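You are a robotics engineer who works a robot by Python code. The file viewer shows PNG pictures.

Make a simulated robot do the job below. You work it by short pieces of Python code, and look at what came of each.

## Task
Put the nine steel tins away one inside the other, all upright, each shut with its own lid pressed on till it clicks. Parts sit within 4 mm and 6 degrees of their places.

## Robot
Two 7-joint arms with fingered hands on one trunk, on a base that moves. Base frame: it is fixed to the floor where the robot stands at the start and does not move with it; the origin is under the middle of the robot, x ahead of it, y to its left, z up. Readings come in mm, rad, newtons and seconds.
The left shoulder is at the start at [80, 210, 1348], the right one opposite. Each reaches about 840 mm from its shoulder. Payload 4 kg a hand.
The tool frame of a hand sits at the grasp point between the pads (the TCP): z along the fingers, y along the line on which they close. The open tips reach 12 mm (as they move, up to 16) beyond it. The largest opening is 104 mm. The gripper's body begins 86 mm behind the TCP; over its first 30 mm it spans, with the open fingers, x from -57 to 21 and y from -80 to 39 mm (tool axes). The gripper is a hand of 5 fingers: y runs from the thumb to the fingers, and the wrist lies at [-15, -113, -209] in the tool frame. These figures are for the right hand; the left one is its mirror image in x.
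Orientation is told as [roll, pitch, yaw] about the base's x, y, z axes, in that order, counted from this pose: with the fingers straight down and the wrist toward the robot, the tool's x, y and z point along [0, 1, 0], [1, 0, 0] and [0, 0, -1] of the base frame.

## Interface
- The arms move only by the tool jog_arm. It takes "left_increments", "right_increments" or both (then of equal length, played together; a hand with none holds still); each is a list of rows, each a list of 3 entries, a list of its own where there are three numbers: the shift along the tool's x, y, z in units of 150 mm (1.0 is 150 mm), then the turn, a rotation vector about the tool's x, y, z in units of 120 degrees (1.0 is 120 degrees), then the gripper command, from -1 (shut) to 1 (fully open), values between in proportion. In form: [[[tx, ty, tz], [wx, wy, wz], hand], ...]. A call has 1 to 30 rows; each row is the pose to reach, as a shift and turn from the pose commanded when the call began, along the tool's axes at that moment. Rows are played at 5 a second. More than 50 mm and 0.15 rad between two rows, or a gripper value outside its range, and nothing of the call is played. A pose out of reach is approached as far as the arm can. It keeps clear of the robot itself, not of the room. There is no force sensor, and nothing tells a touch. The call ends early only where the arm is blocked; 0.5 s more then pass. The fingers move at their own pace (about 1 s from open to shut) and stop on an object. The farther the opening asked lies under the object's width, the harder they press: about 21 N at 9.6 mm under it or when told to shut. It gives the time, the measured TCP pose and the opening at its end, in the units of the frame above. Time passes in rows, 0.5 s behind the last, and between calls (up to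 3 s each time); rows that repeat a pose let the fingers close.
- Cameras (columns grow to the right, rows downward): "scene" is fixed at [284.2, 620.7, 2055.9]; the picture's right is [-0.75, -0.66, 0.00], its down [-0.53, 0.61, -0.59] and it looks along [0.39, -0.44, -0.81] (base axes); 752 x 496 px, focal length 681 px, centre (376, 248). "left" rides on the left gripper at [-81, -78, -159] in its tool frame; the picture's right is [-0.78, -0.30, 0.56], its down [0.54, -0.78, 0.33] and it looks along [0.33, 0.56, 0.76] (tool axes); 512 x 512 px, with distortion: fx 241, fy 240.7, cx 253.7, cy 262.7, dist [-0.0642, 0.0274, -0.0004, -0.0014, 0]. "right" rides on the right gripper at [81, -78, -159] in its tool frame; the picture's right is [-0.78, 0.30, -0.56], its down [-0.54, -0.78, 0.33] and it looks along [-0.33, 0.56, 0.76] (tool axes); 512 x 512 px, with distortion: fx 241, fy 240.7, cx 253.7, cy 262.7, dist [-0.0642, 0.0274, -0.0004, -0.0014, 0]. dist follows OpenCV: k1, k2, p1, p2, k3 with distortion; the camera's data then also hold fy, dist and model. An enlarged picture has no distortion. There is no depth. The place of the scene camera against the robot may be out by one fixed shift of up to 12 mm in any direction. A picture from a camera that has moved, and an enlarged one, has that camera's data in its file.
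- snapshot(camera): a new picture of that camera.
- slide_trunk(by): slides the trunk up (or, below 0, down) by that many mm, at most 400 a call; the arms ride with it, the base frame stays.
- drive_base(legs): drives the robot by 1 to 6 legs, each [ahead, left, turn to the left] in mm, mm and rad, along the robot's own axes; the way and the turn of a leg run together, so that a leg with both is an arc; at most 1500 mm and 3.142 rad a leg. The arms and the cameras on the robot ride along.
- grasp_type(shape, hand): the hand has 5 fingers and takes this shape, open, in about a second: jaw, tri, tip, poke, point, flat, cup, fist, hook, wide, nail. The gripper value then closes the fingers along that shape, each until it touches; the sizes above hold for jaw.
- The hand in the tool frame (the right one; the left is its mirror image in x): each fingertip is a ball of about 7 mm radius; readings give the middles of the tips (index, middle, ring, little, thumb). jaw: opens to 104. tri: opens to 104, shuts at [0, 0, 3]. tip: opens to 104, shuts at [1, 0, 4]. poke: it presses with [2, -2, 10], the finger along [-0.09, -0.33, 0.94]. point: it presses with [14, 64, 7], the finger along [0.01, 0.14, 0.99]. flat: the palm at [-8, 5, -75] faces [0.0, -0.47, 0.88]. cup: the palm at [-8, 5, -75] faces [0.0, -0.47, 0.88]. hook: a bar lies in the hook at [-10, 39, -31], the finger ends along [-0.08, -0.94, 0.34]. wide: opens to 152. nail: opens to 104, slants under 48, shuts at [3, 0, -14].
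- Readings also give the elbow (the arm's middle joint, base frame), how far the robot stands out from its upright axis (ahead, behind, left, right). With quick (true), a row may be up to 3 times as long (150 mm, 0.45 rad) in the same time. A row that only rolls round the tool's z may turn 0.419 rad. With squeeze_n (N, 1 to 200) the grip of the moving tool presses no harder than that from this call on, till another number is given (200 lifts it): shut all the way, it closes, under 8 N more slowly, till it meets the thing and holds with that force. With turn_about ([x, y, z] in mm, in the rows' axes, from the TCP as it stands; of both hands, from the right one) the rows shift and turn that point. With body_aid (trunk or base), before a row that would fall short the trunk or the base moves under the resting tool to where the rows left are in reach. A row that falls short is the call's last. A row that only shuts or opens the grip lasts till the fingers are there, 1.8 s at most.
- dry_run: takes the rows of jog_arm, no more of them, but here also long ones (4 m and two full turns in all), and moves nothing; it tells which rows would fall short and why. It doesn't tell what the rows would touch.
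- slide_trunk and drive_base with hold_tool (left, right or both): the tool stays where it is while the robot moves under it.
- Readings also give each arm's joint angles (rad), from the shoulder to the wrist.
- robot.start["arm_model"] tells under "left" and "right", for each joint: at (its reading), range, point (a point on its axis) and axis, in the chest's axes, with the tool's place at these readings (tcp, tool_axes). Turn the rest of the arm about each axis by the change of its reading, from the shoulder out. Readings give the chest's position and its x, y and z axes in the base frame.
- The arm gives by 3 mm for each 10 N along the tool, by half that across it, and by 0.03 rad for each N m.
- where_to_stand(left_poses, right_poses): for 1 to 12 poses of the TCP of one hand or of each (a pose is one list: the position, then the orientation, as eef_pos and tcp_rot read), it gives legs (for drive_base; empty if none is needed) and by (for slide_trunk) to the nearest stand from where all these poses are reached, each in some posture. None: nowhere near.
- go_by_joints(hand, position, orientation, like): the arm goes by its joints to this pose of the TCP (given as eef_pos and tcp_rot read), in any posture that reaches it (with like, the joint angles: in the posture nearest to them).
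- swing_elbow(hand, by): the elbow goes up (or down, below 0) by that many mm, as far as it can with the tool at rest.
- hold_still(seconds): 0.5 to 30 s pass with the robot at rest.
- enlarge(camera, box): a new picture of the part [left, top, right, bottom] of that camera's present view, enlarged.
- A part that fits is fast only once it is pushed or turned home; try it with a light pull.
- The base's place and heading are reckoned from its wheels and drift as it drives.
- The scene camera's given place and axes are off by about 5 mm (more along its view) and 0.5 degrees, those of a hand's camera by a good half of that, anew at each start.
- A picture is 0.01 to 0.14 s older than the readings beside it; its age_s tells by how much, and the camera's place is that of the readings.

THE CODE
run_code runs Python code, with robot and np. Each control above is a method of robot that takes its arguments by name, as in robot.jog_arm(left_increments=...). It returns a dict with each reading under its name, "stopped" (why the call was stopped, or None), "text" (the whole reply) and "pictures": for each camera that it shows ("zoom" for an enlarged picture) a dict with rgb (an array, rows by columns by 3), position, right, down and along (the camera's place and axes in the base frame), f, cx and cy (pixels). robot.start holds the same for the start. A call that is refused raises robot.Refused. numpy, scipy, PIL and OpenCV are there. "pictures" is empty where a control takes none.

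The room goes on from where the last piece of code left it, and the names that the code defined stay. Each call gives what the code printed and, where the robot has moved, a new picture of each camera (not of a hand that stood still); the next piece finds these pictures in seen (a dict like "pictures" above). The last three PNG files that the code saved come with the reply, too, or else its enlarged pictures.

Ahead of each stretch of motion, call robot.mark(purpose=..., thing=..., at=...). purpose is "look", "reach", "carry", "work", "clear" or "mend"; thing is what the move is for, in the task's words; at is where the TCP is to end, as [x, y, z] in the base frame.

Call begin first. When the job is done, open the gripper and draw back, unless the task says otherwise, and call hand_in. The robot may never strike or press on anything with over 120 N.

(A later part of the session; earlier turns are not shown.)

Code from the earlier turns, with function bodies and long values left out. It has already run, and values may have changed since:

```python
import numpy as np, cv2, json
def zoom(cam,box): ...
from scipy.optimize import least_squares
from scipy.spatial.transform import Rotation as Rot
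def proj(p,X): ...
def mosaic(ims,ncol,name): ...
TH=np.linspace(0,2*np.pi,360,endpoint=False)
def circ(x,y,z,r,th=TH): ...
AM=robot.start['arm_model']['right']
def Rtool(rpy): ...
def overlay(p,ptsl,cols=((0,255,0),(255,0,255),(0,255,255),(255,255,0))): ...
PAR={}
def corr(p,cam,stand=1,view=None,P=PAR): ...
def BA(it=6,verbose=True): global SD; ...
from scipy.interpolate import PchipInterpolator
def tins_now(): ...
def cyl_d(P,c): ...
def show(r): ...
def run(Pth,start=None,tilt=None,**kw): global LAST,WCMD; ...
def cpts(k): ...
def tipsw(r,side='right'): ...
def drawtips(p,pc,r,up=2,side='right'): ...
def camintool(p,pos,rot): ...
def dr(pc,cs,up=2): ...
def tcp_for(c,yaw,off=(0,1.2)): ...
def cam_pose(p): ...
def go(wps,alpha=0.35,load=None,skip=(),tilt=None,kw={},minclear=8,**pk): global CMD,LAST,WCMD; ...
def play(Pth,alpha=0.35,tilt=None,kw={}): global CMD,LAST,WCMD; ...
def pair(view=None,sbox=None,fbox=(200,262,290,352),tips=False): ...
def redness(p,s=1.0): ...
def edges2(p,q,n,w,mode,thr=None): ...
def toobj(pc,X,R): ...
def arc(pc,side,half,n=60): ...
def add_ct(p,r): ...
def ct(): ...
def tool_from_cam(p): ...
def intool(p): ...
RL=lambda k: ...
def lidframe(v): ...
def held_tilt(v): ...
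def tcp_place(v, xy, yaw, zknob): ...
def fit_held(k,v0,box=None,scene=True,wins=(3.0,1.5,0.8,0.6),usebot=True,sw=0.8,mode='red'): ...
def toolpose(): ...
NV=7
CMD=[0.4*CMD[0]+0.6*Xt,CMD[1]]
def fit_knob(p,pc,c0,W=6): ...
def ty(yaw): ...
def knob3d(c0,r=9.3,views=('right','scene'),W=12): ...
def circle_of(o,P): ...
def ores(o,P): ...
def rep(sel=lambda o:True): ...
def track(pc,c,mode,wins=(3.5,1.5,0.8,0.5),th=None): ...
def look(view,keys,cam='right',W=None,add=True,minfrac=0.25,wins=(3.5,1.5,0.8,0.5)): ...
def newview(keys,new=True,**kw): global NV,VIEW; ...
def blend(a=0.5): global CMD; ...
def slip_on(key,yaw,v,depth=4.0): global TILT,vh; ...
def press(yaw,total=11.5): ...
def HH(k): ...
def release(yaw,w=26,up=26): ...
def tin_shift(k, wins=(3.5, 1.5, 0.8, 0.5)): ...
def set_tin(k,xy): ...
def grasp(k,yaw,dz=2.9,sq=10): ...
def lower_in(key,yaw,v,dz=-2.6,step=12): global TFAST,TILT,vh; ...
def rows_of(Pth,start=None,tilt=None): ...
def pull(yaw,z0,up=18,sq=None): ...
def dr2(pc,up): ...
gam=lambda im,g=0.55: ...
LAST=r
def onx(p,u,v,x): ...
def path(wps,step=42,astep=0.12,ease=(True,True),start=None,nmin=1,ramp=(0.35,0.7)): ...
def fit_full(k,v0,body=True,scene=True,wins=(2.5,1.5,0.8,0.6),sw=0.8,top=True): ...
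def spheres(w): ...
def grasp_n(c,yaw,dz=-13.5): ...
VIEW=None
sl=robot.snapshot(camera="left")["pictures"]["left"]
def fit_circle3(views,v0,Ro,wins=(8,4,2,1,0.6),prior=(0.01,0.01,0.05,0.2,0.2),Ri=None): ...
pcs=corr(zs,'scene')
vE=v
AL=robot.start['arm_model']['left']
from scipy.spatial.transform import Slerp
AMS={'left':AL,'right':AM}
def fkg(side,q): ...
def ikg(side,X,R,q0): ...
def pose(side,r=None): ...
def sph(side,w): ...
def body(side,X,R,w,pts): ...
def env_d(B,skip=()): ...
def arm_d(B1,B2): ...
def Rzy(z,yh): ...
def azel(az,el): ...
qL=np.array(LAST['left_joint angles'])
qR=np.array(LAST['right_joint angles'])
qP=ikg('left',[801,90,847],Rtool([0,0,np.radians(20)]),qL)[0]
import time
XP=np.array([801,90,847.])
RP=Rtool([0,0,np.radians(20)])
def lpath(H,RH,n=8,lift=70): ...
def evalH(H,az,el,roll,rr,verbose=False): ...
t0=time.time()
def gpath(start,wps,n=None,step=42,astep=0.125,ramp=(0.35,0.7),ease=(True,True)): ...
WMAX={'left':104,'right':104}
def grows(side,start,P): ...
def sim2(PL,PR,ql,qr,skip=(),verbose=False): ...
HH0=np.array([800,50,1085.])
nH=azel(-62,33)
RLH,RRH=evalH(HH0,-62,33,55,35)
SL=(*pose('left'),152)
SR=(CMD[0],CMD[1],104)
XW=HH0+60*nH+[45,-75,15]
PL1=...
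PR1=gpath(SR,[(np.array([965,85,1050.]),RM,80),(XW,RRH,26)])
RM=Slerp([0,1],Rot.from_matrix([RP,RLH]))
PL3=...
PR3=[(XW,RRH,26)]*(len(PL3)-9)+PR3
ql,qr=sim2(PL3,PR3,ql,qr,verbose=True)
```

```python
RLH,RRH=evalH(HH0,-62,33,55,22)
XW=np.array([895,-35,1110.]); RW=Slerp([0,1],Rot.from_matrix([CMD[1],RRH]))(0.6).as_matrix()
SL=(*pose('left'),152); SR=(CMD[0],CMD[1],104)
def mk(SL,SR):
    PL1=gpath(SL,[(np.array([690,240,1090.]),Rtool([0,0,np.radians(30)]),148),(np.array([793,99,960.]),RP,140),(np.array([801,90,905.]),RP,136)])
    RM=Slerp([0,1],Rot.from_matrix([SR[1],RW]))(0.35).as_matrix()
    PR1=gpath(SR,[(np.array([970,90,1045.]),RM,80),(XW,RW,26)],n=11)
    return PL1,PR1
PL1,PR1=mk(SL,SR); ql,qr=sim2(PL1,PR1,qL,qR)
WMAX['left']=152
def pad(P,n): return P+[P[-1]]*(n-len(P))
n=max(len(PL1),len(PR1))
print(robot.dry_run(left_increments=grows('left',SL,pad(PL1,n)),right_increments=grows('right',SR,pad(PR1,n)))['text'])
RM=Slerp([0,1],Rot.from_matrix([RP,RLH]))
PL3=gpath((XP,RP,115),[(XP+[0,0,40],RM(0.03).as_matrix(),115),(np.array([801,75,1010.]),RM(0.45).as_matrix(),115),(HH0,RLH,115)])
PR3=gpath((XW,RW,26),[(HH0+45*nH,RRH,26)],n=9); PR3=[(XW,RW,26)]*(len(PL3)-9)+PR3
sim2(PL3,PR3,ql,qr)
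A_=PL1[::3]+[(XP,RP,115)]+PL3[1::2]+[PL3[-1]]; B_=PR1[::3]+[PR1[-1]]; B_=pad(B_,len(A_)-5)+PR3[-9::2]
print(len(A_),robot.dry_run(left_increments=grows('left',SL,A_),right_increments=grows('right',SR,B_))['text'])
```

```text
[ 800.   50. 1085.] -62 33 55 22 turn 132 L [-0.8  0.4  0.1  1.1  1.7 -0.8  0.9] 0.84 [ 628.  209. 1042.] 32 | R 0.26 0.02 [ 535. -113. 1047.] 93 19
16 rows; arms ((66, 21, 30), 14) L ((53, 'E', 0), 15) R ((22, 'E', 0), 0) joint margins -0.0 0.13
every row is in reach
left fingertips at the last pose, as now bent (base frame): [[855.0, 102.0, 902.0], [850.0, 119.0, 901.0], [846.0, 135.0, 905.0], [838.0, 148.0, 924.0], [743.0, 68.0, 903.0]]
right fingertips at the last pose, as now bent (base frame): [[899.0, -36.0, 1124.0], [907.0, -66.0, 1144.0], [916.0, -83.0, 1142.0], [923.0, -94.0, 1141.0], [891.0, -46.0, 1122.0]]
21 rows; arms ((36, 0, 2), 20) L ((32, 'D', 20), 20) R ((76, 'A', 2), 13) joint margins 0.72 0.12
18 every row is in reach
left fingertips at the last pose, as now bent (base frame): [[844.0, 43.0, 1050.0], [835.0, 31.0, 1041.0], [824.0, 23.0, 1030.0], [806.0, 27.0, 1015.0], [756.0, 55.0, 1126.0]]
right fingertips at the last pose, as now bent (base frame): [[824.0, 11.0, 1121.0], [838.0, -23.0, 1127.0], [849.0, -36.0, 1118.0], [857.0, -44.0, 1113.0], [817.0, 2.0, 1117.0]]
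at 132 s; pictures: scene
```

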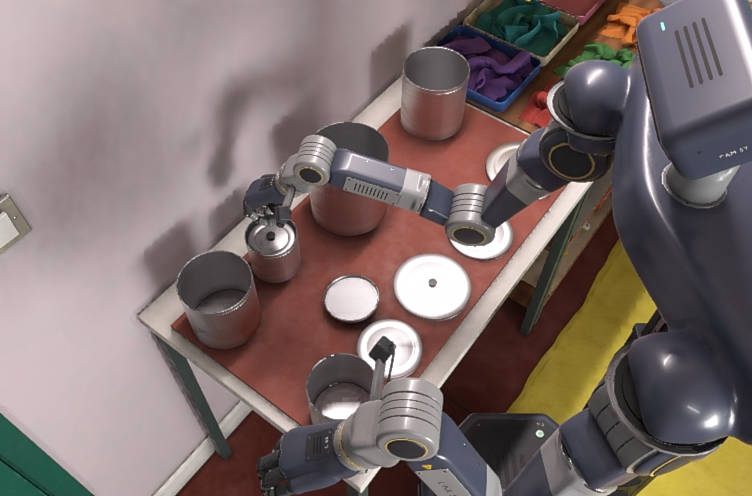

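```python
robot.mark(purpose='mend',thing='fallen lid of the fifth tin, lying upside down',at=[801.,90.,847.])
r=robot.grasp_type(shape='tri',hand='right'); LAST=r; WCMD=104
r=robot.grasp_type(shape='wide',hand='left'); LAST=r
print(r['left_fingertips'],r['left_width'],r['left_eef_pos'],r['right_eef_pos'])
CM={'left':[*pose('left'),152.],'right':[CMD[0],CMD[1],104.]}
def play2(PL=None,PR=None,alpha=0.35,kw={},dry=True):
    global LAST,CMD,WCMD
    n=max(len(PL or []),len(PR or [])); a={}
    if PR: CM['right']=[CMD[0],CMD[1],WCMD]
    for s,P in (('left',PL),('right',PR)):
        if P: a[s+'_increments']=grows(s,CM[s],pad(list(P),n))
    if dry:
        t=robot.dry_run(**a)['text']
        if 'every row is in reach' not in t: print(t); raise RuntimeError('reach')
    r=robot.jog_arm(**a,**kw); LAST=r; print('t',r['time_s'],'stop',r['stopped'],'chest',r['chest position'])
    for s,P in (('left',PL),('right',PR)):
        if not P: continue
        Xc,Rc,w=P[-1]; Xm,Rm=pose(s); e=Xm-Xc; er=Rot.from_matrix(Rm@Rc.T).as_rotvec()
        print(s,Xm,'err',e.round(1),er.round(4),'w',r[s+'_width'],'tips',r[s+'_fingertips'],'q',r[s+'_joint angles'],'elbow',r[s+'_elbow'])
        CM[s]=[Xc+alpha*e,Rot.from_rotvec(alpha*er).as_matrix()@Rc,w]
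    if PR: CMD=CM['right'][:2]; WCMD=CM['right'][2]
    if r['stopped']: raise RuntimeError('stopped')
    return r
PL1,PR1=mk(tuple(CM['left']),tuple(CM['right']))
r=play2(PL1,PR1,alpha=0.6)
```

```text
[[-5.5, 82.2, -12.4], [10.7, 81.7, -10.7], [28.6, 80.9, -13.7], [44.8, 74.5, -35.4], [1.7, -83.7, -14.2]] 149.5 [526.4, 447.2, 1155.4] [991.3, 121.9, 956.8]
t 137.7 stop None chest [322.5, -8.1, 1350.2]
left [798.9  88.5 904.8] err [-2.1 -1.5 -0.2] [-0.0003  0.0009 -0.0021] w 136.9 tips [[-5.8, 70.2, -6.4], [11.3, 74.2, -7.3], [27.6, 75.7, -10.1], [43.9, 71.4, -29.7], [0.4, -67.5, -3.2]] q [-0.681, 0.745, -0.759, 0.902, -0.056, -1.114, 1.025] elbow [425.7, 222.7, 1115.6]
right [ 895.4  -34.6 1108.9] err [ 0.4  0.4 -1.1] [ 0.0012 -0.0001 -0.0016] w 26.0 tips [[9.1, 20.3, 3.4], [-9.2, 20.5, 4.6], [-24.9, -7.1, -55.1], [-35.9, -8.4, -61.5], [0.1, -21.1, 3.2]] q [0.929, 0.475, 0.124, 1.7, 0.974, -1.88, -0.339] elbow [631.6, -131.3, 1073.3]
at 138 s; pictures: scene, right, left
```

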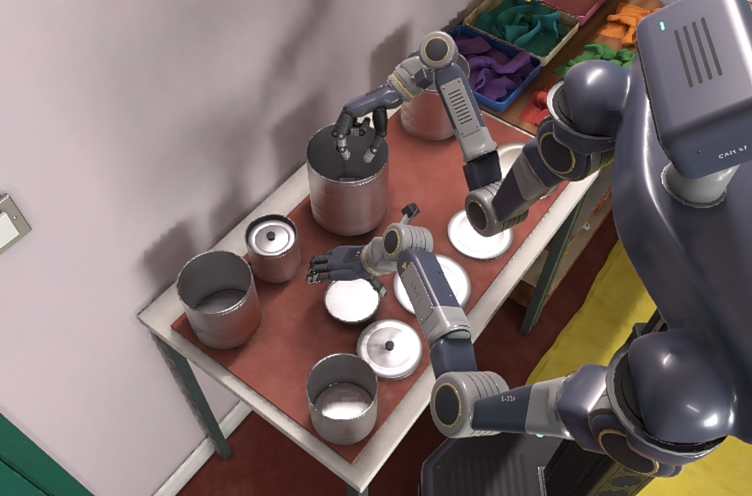

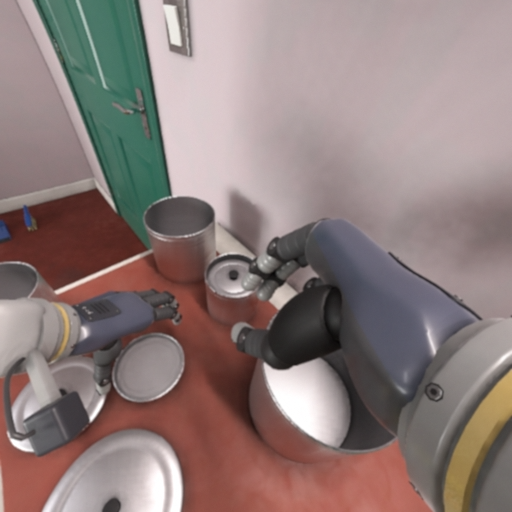

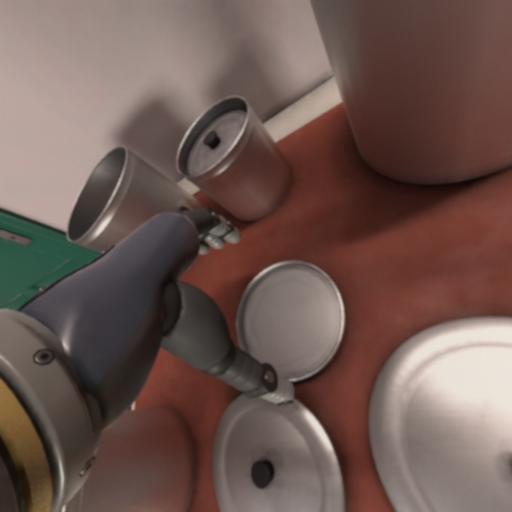

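```python
ims=newview(['b','C','E2'])
ims+=look('l1',['d','b','E2'],cam='left'); BA(2,False); rep(lambda o:o['view']=='l1'); print(PAR['l1'].round(4),PAR['left'].round(4))
mosaic(ims,3,'m2.png')
zl=zoom('left',[220,250,364,412]); zr=zoom('right',[85,285,195,410]); zs2=zoom('scene',[296,246,400,330])
pl=corr(zl,'left',1,'l1'); pr_=corr(zr,'right',1,VIEW)
for Ro in (57.2,57.6,58.0):
    v,ims=fit_circle3([pcs,pl,pr_],vE,Ro,wins=(3,2,1,0.6))
XLm,RLm=pose('left'); tw=np.array(LAST['left_fingertips'])@RLm.T+XLm
def drawb(p,pc,T,r=7):
    im=p['rgb'].copy()
    for t in T:
        u=proj(pc,t)[0]; rad=r*pc['f']/((t-pc['position'])@pc['along']); cv2.circle(im,(int(u[0]*16),int(u[1]*16)),int(rad*16),(0,255,0),1,cv2.LINE_AA,4)
    return im
zl2=zoom('left',[176,176,276,276]); zl3=zoom('left',[225,335,325,435])
mosaic([ims[1],ims[2],drawb(zr,pr_,tw),drawb(zl2,corr(zl2,'left',1,'l1'),tw),drawb(zl3,corr(zl3,'left',1,'l1'),tw),drawb(zs2,corr(zs2,'scene'),tw)[:,100:612]],3,'m1.png')
```

```text
r41 b 90 shift [1.4 0.8] OK
  r41 C 156 shift [1.4 1.1] OK
  r41 E2 87 shift [1.6 0.5] OK
r41b:0.45mm r41C:0.10mm r41E2:0.08mm
r41 [-0.6977 -0.1845 -0.1372 -0.0007  0.0011  0.0005] tool [ 894.5  -34.9 1109.7] read [895.4, -34.6, 1108.9] cmd [ 895.2  -34.8 1109.3] knob z 851.22
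  l1 d 83 shift [-0.5 -1. ] OK
  l1 b 64 shift [-0.7 -0.3] OK
  l1 E2 89 shift [-3.  -2.5] OK
l1d:0.17mm l1b:0.32mm l1E2:0.26mm
[ 0.1758  0.2132  0.6366 -0.0007 -0.0002  0.0005] [ 3.5845  2.9807  1.5453 -0.0014 -0.0006  0.0008]
178 165 0.09
94 59 0.32
114 67 0.3
[799.8  90.7 852.5] normal [4.1 0.9]
180 180 0.04
96 41 0.43
89 55 0.29
[800.3  90.5 851.6] normal [4.6 0.5]
173 139 0.12
83 32 0.45
85 51 0.28
[800.3  90.1 851.2] normal [ 4.9 -0. ]
at 138 s; pictures: m2.png, m1.png
```

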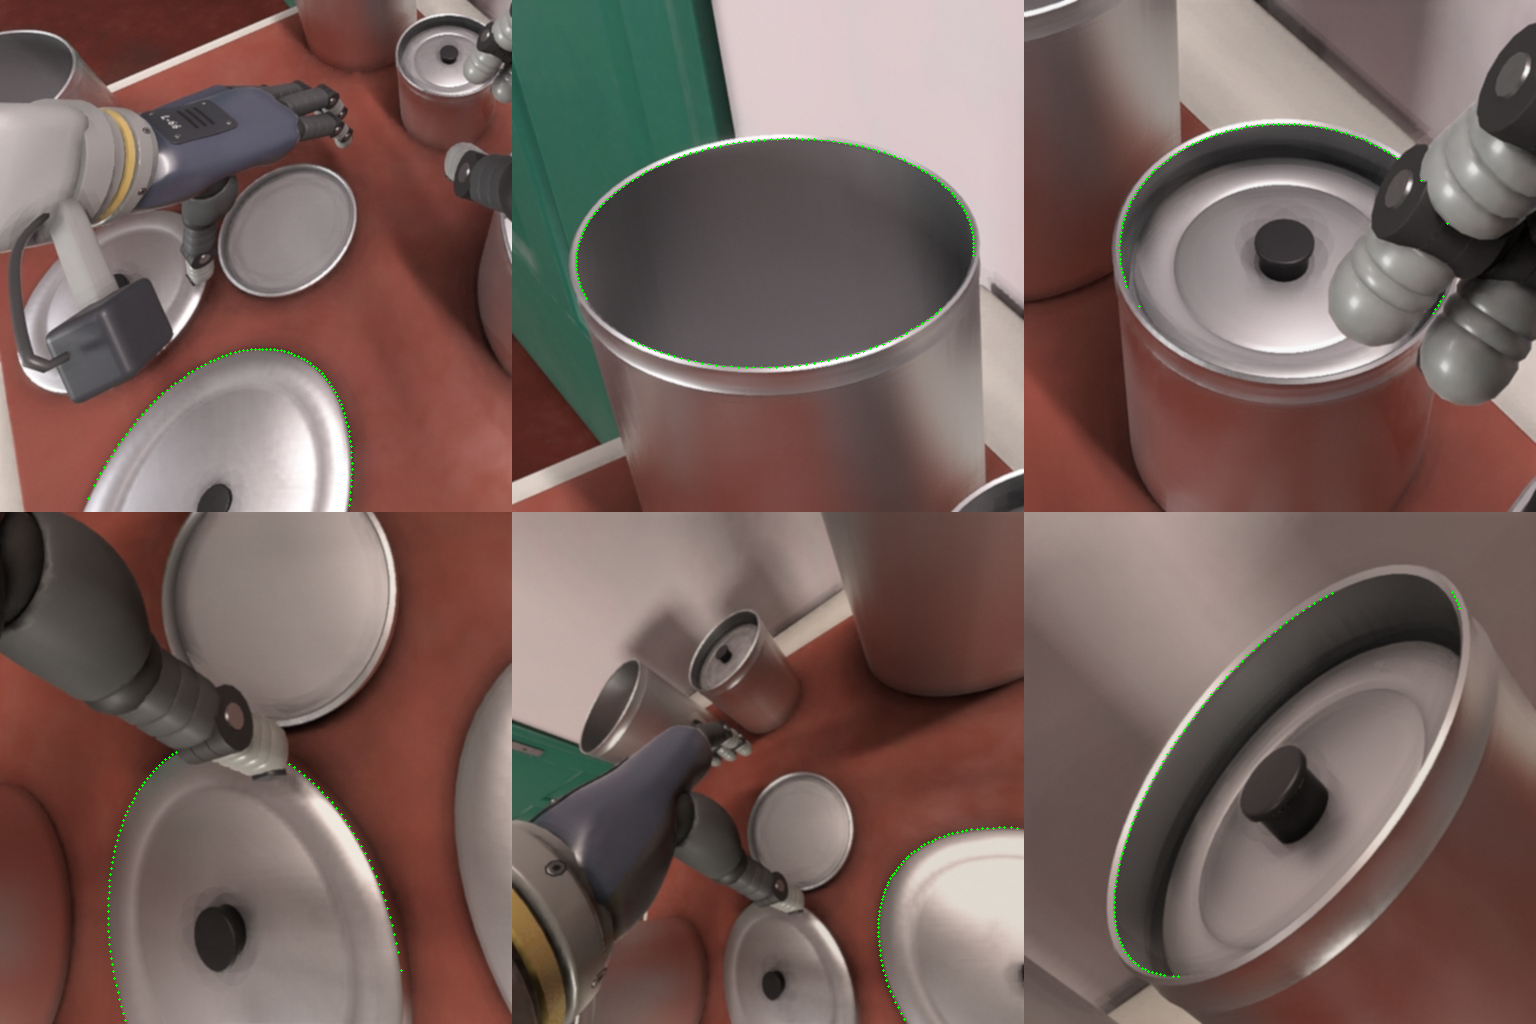

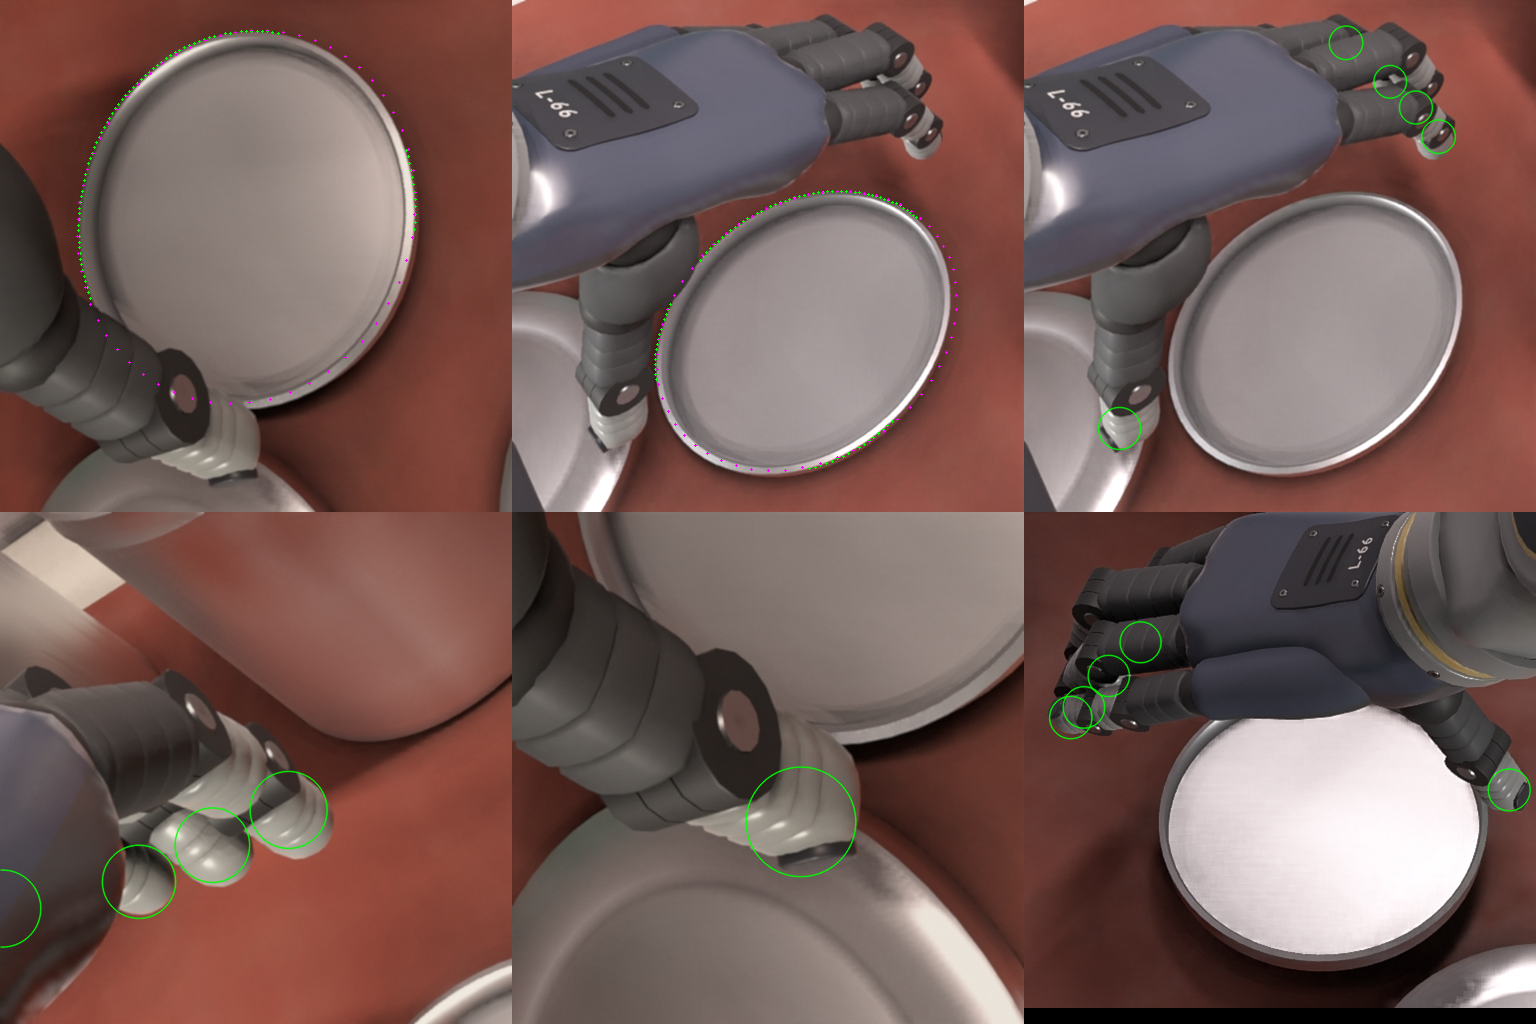

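```python
ps2=corr(zs2,'scene')
def fitc(views,v0,Ro,wins,mode='red'):
    return fit_circle3(views,np.array(v0,float),Ro,wins=wins)
v,ims=fitc([pl,pr_],[800,90,851,0,0],57.6,(5,3,2,1,0.6))
v,ims=fitc([pl,pr_,ps2],v,57.6,(2,1,0.6))
mosaic([ims[0],ims[1],ims[2][:,100:612]],3,'m1.png'); vE=v
print(np.round(sl['position'],1))
```

```text
146 131 0.16
171 153 0.09
[798.4  90.  851.7] normal [ 0.8 -0.2]
144 134 0.12
171 110 0.16
115 114 0.16
[798.6  90.3 850.6] normal [ 0.2 -0.3]
[ 521.   335.2 1314. ]
at 138 s; pictures: m1.png
```

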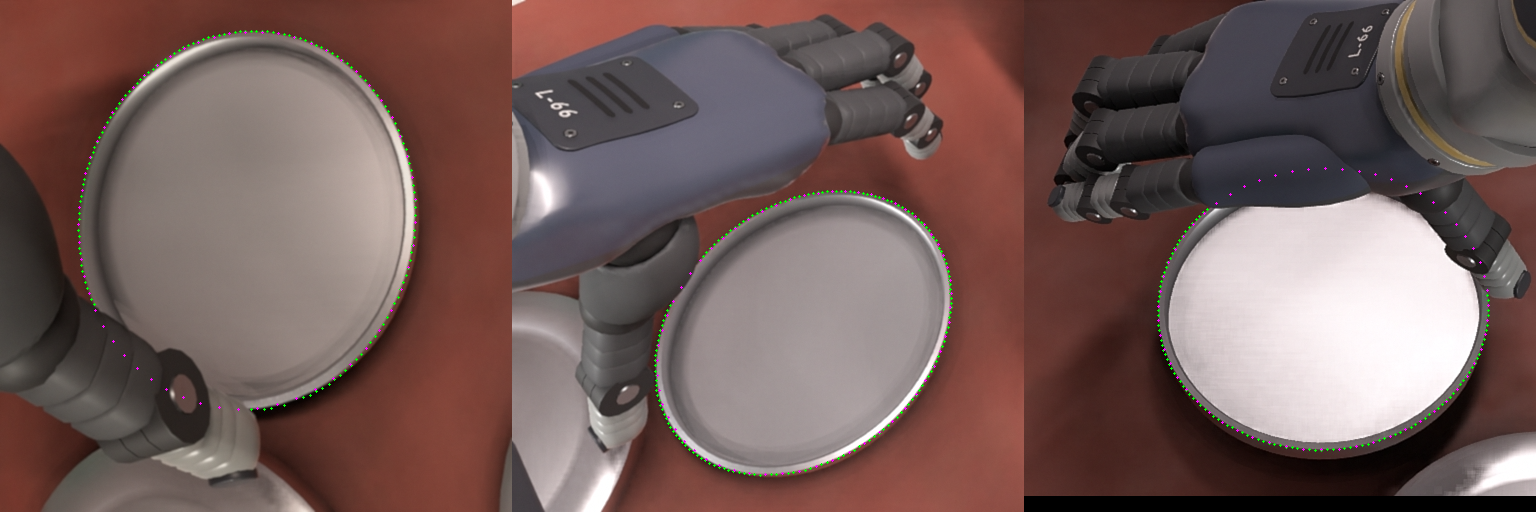

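```python
XP=np.array([798.6,90.3,845.0])-RP@np.array([5,1.3,0]); print(XP)
S_=tuple(CM['left'])
P=gpath(S_,[(XP+[0,0,32],RP,142),(XP,RP,142)],step=16,ramp=(0.3,0.65))
P=P+[(XP,RP,0)]
r=play2(P,None,alpha=0.3,kw=dict(squeeze_n=10))
```

```text
[799.08850031  85.15691071 845.        ]
t 141.0 stop None chest [322.5, -8.1, 1350.2]
left [799.2  83.4 846.1] err [ 0.1 -1.8  1.1] [-0.0015 -0.0016 -0.0021] w 109.0 tips [[-6.7, 60.1, 2.2], [10.4, 59.7, 4.0], [27.3, 54.8, 0.3], [42.9, 53.3, -17.5], [-1.2, -65.9, -2.3]] q [-0.757, 0.744, -0.759, 0.681, -0.096, -0.929, 1.122] elbow [426.5, 211.8, 1119.1]
at 141 s; pictures: scene, left
```

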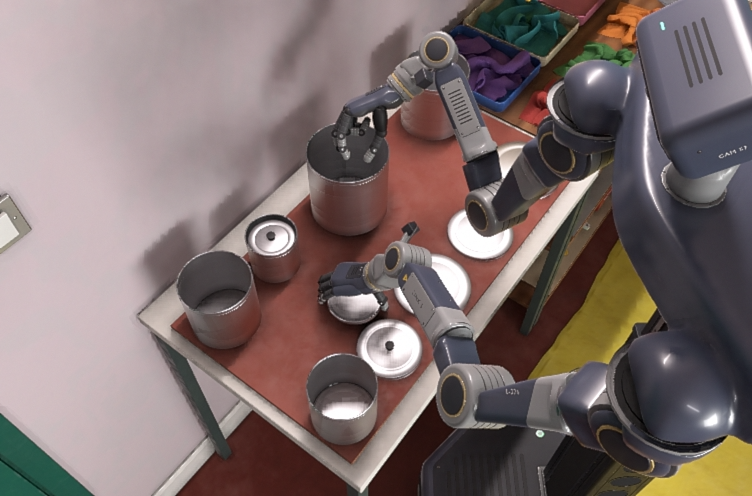

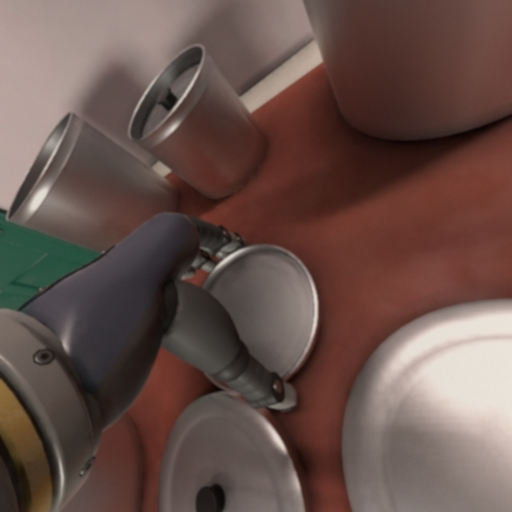

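```python
sn=robot.snapshot(camera='right')['pictures']['right']
zl=zoom('left',[170,215,335,420]); zr=zoom('right',[85,305,195,420]); zs2=zoom('scene',[306,256,400,330])
pl=corr(zl,'left',1,'l1'); pr_=corr(zr,'right',1,VIEW); ps2=corr(zs2,'scene')
v,ims=fit_circle3([pl,pr_,ps2],vE,57.6,wins=(6,4,2,1,0.6))
XLm,RLm=pose('left'); tw=np.array(LAST['left_fingertips'])@RLm.T+XLm
Rl=Rot.from_rotvec([v[3],v[4],0]).as_matrix(); tl=(tw-v[:3])@Rl
print('tips in lid frame: r',np.hypot(tl[:,0],tl[:,1]).round(1),'z',tl[:,2].round(1))
zl2=zoom('left',[170,200,260,290]); zl3=zoom('left',[235,345,315,425])
mosaic([ims[0],ims[1],ims[2][:,100:612],gam(zl2['rgb']) if False else zl2['rgb'],zl3['rgb'],drawb(zr,pr_,tw)],3,'m1.png')
```

```text
102 92 0.1
86 78 0.13
60 25 0.54
[792.9  88.2 852.2] normal [ 1.6 -0.9]
tips in lid frame: r [65.9 64.3 62.6 68.  62.1] z [-6.6 -8.8 -5.7 11.7 -5. ]
at 141 s; pictures: m1.png
```

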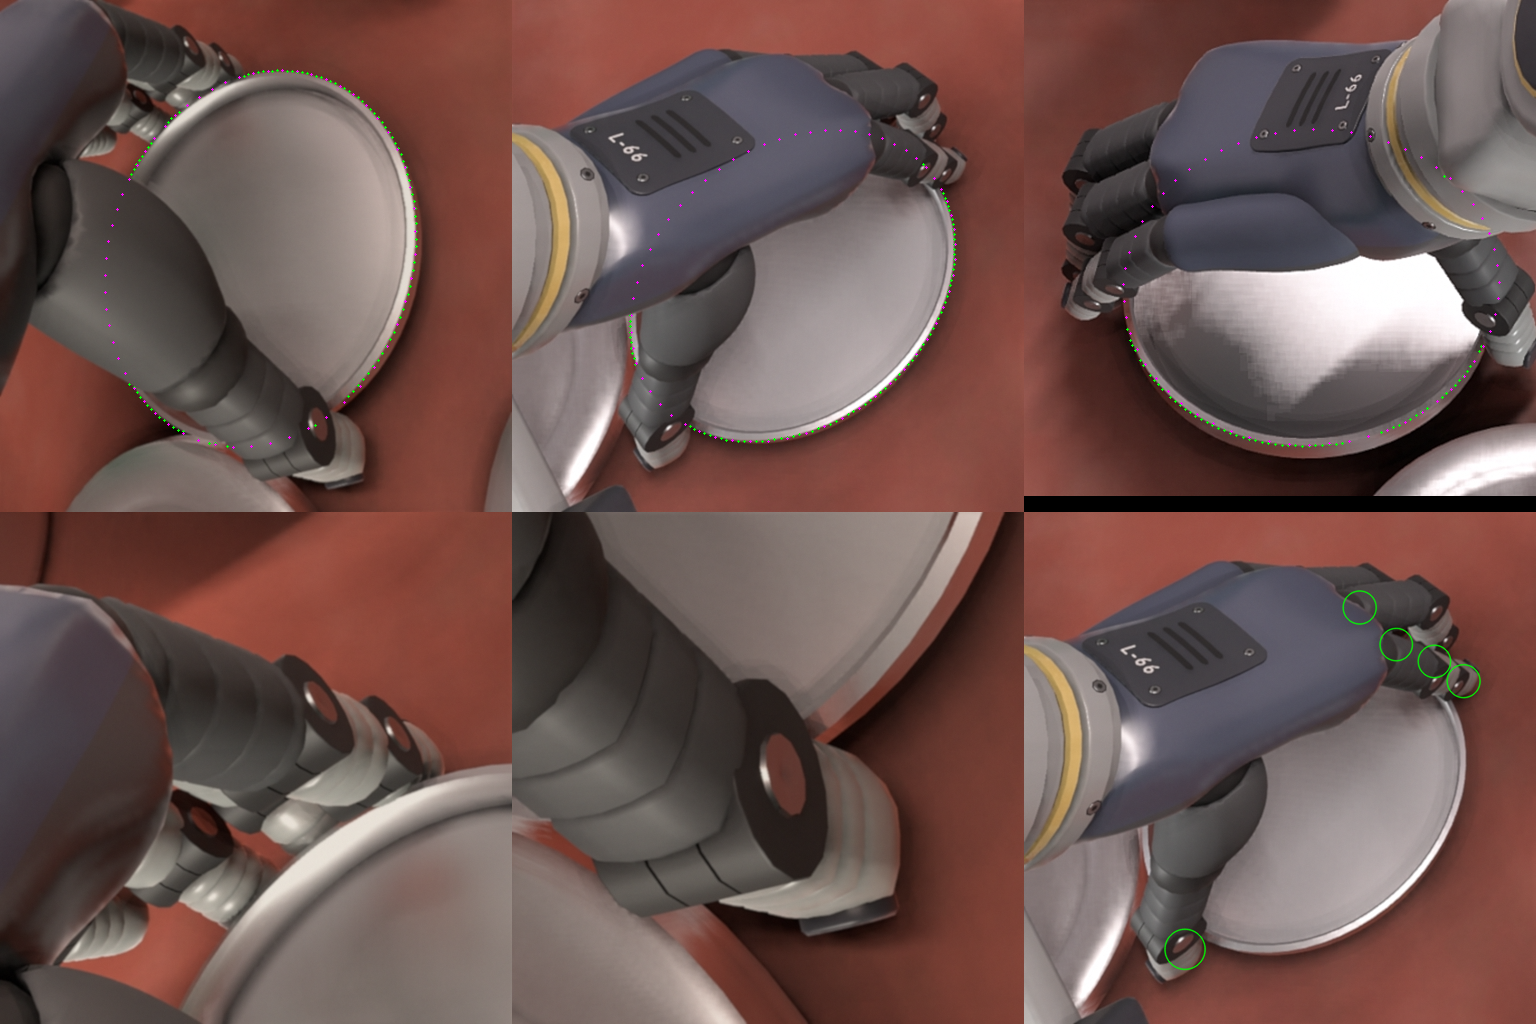

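```python
def ltool(p):  # left picture in the left tool frame
    X,R=pose('left'); return toobj(corr(p,'left'),X,R)
zA=zoom('left',[170,215,335,420])
S_=tuple(CM['left']); RM=Slerp([0,1],Rot.from_matrix([RP,RLH]))
P=gpath(S_,[(XP+[0,0,42],RP,0)],step=18,ramp=(0.3,0.65))
r=play2(P,None,alpha=0.3)
zB=zoom('left',[170,215,335,420]); mosaic([zA['rgb'],zB['rgb']],2,'m1.png')
```

```text
t 143.0 stop None chest [322.5, -8.0, 1350.2]
left [797.6  84.9 887.1] err [-1.5 -0.3  0.1] [-0.0003  0.0009 -0.0021] w 106.1 tips [[-6.7, 60.1, 2.2], [10.4, 59.7, 4.0], [27.3, 55.8, 0.7], [43.4, 54.3, -16.3], [-0.3, -64.7, -1.2]] q [-0.709, 0.731, -0.747, 0.85, -0.082, -1.063, 1.052] elbow [427.9, 220.8, 1113.5]
at 143 s; pictures: scene, left, m1.png
```

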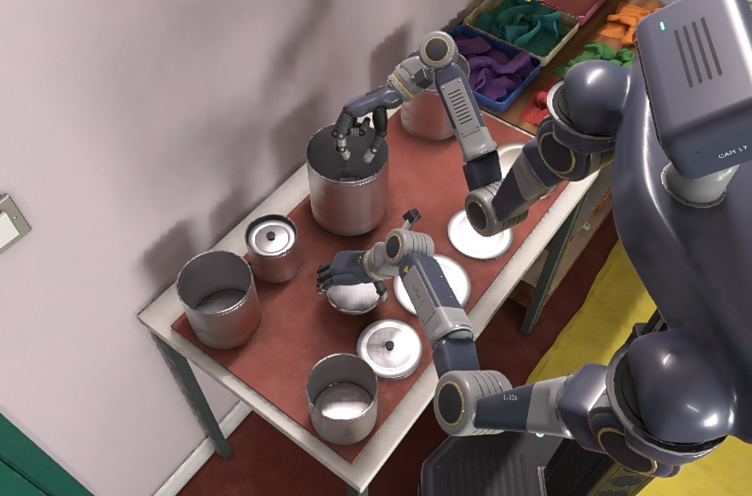

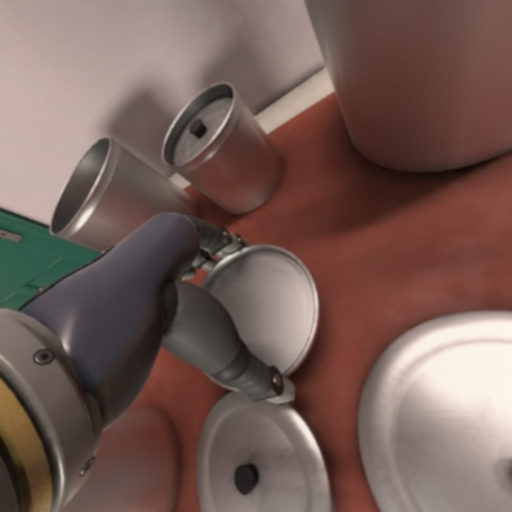

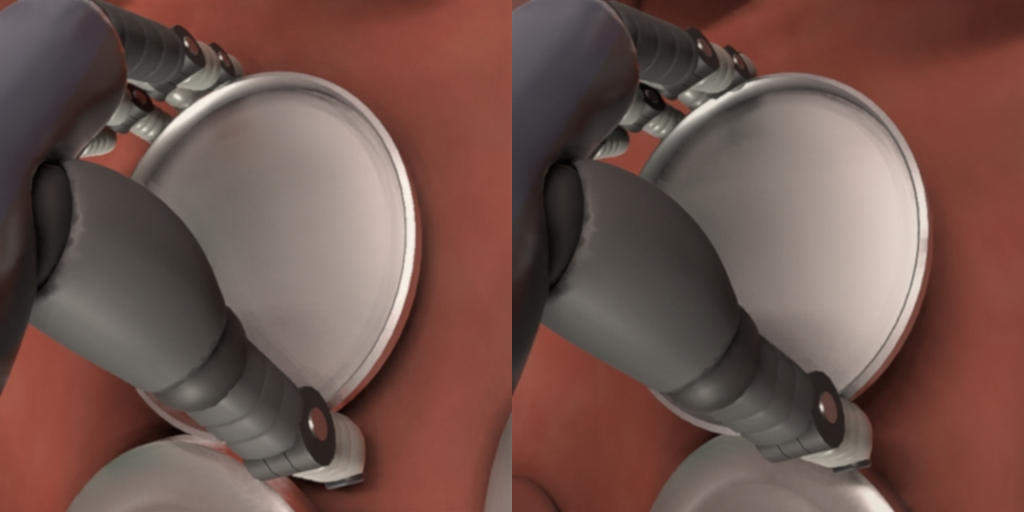

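```python
kL=np.array([6.6,-4.6,15.4]); K0=HH0+RLH@kL; print(K0)
S_=tuple(CM['left']); RM=Slerp([0,1],Rot.from_matrix([RP,RLH]))
PL3=gpath(S_,[(np.array([800,84,935.]),RM(0.1).as_matrix(),0),(np.array([801,73,1015.]),RM(0.48).as_matrix(),0),(HH0,RLH,0)],ramp=(0.3,0.6,0.85))
SR=(CMD[0],CMD[1],26)
PR3=gpath(SR,[(K0+60*nH+[8,0,0],Slerp([0,1],Rot.from_matrix([CMD[1],RRH]))(0.8).as_matrix(),26),(K0+27*nH,RRH,26)],n=10,ramp=(0.25,0.5,0.8)); PR3=[SR]*(len(PL3)+2-len(PR3))+PR3
sim2([(a,b,115) for a,b,c in PL3],PR3,np.array(LAST['left_joint angles']),np.array(LAST['right_joint angles']))
robot.mark(purpose='mend',thing='fallen lid of the fifth tin: turn it knob-up and pass it to the right hand',at=[float(a) for a in HH0])
r=play2(PL3,PR3,alpha=0.4)
```

```text
[ 798.964763     34.81101808 1093.37276015]
23 rows; arms ((36, 0, 2), 22) L ((31, 'D', 20), 20) R ((76, 'A', 2), 0) joint margins 0.85 0.06
t 148.1 stop None chest [322.0, -7.8, 1349.8]
left [ 799.1   50.7 1084.1] err [-0.9  0.7 -0.9] [ 0.002   0.0023 -0.0021] w 104.6 tips [[-6.7, 60.1, 2.2], [10.4, 59.7, 4.0], [27.3, 55.8, 0.7], [43.4, 54.3, -16.3], [-0.3, -65.4, 0.6]] q [-0.693, 0.356, -0.014, 1.087, 1.744, -0.763, 0.855] elbow [322.0, 203.5, 1058.5]
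right [ 809.3   14.3 1108.1] err [-0.3 -0.5  0. ] [-0.0064  0.0005  0.0042] w 26.0 tips [[9.1, 20.3, 3.4], [-9.2, 20.5, 4.6], [-24.9, -7.1, -55.1], [-35.9, -8.4, -61.5], [0.1, -21.1, 3.2]] q [0.859, 0.215, 0.222, 1.728, 1.363, -1.887, -0.337] elbow [559.4, -115.4, 1049.9]
at 148 s; pictures: scene, right, left
```

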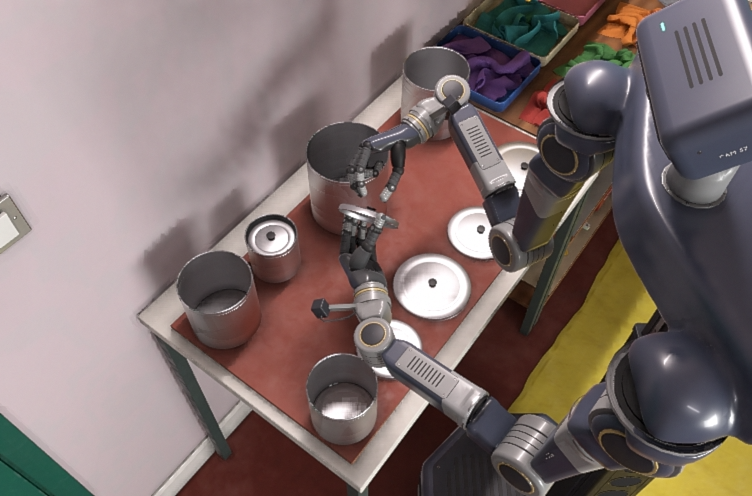

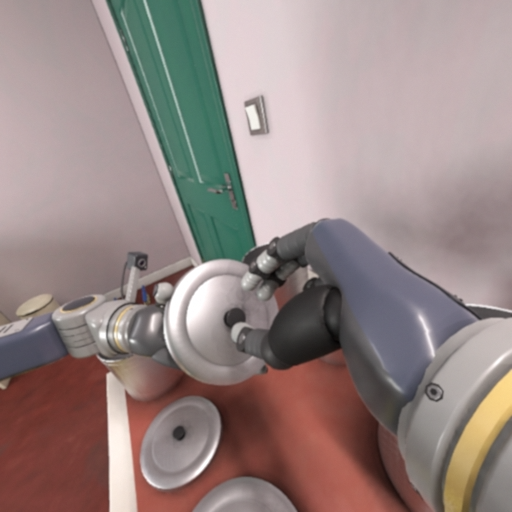

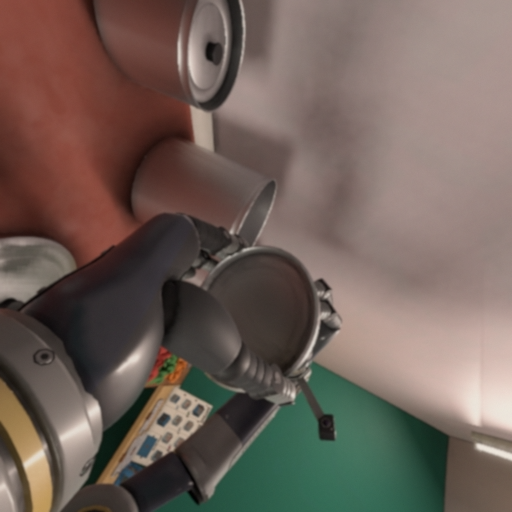

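```python
add_ct(seen['right'],LAST); VIEW='r%d'%NV; NV+=1
ims=look(VIEW,['d']); BA(2,False); print(PAR[VIEW].round(4))
Xt,Rt=toolpose(); print(Xt.round(1))
vi,ims=fit_full('e',[0,0,27,0,0],body=False,scene=False,wins=(5,3,1.5,0.8,0.6))
zs2=zoom('scene',[326,176,410,232]); ps2=corr(zs2,'scene')
X_,R_=lidframe(vi); Xw=Xt+Rt@X_; Rw=Rt@R_
pc=toobj(ps2,Xw,Rw); tw=np.array(LAST['right_fingertips'])@Rt.T+Xt
im=overlay(pc,[proj(pc,circ(0,0,-21.5,57.4,TH[::4])),proj(pc,circ(0,0,-12.4,56.6,TH[::4])),proj(pc,circ(0,0,0,9.3,TH[::20]))])
zk=zoom('right',[195,265,285,355]); pk=toobj(intool(zk),X_,R_)
imk=overlay(pk,[proj(pk,circ(0,0,0,9.3,TH[::10])),proj(pk,circ(0,0,-10.5,8,TH[::10]))])
mosaic([im,drawb(zs2,ps2,tw[[0,1,4]]),ims[0],imk],2,'m1.png')
```

```text
r42 d 161 shift [-1.5 -2.4] OK
[ 0.2219  1.0561 -0.5467  0.0021 -0.0025 -0.0013]
[ 809.2   13.6 1107.8]
  inliers ['23/28', '28/32', '48/50']
knob top in tool [-2.61 -3.32 27.06] tilt deg [-5.49  1.96] scene shift [0. 0. 0.] | world skirt [ 790.3   48.1 1079.5] foot  axis deg [ 19.6 -46. ]
at 148 s; pictures: m1.png
```

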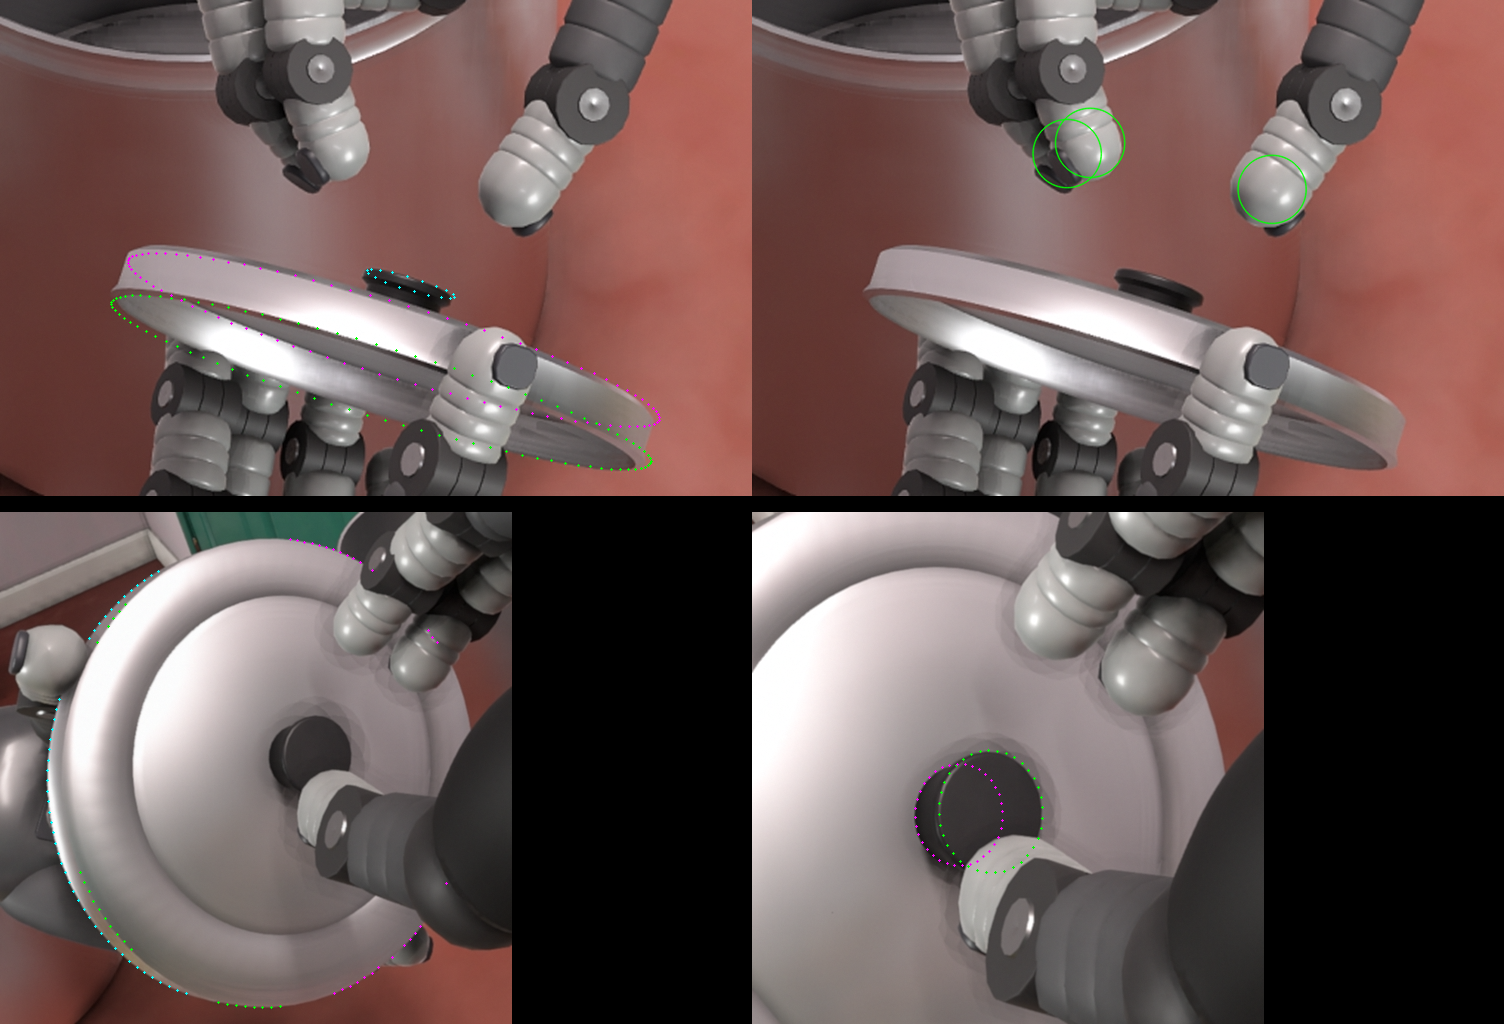

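```python
Rtl=Rot.from_rotvec(np.radians([-4.5,2.0,0])).as_matrix()
Xg=CMD[0]+CMD[1]@(vi[:3]-Rtl@np.array([0,0.3,2.9])); Rg=CMD[1]@Rtl
P=gpath((CMD[0],CMD[1],26),[(Xg-Rg[:,2]*14,Rg,26),(Xg,Rg,26)],step=7,astep=0.05,ramp=(0.5,0.8))
P=P+[P[-1],(Xg,Rg,0)]
robot.mark(purpose='mend',thing='lid of the fifth tin: take it over by its knob',at=[float(a) for a in Xg])
r=play2(None,P,alpha=0.2,kw=dict(squeeze_n=8))
zs2=zoom('scene',[326,176,410,232]); zk=zoom('right',[195,255,295,355]); mosaic([zs2['rgb'],zk['rgb']],2,'m1.png')
```

```text
t 151.1 stop None chest [321.9, -8.0, 1348.9]
right [ 799.    30.3 1092.7] err [0.3 0.9 1.1] [-0.0002 -0.0013 -0.0044] w 12.9 tips [[9.2, 12.9, 4.2], [-9.4, 12.7, 3.6], [-24.8, -7.1, -61.3], [-36.6, -8.1, -67.0], [-0.2, -12.8, 3.4]] q [0.829, 0.089, 0.227, 1.744, 1.414, -1.773, -0.403] elbow [522.6, -107.6, 1047.7]
at 151 s; pictures: scene, right, m1.png
```

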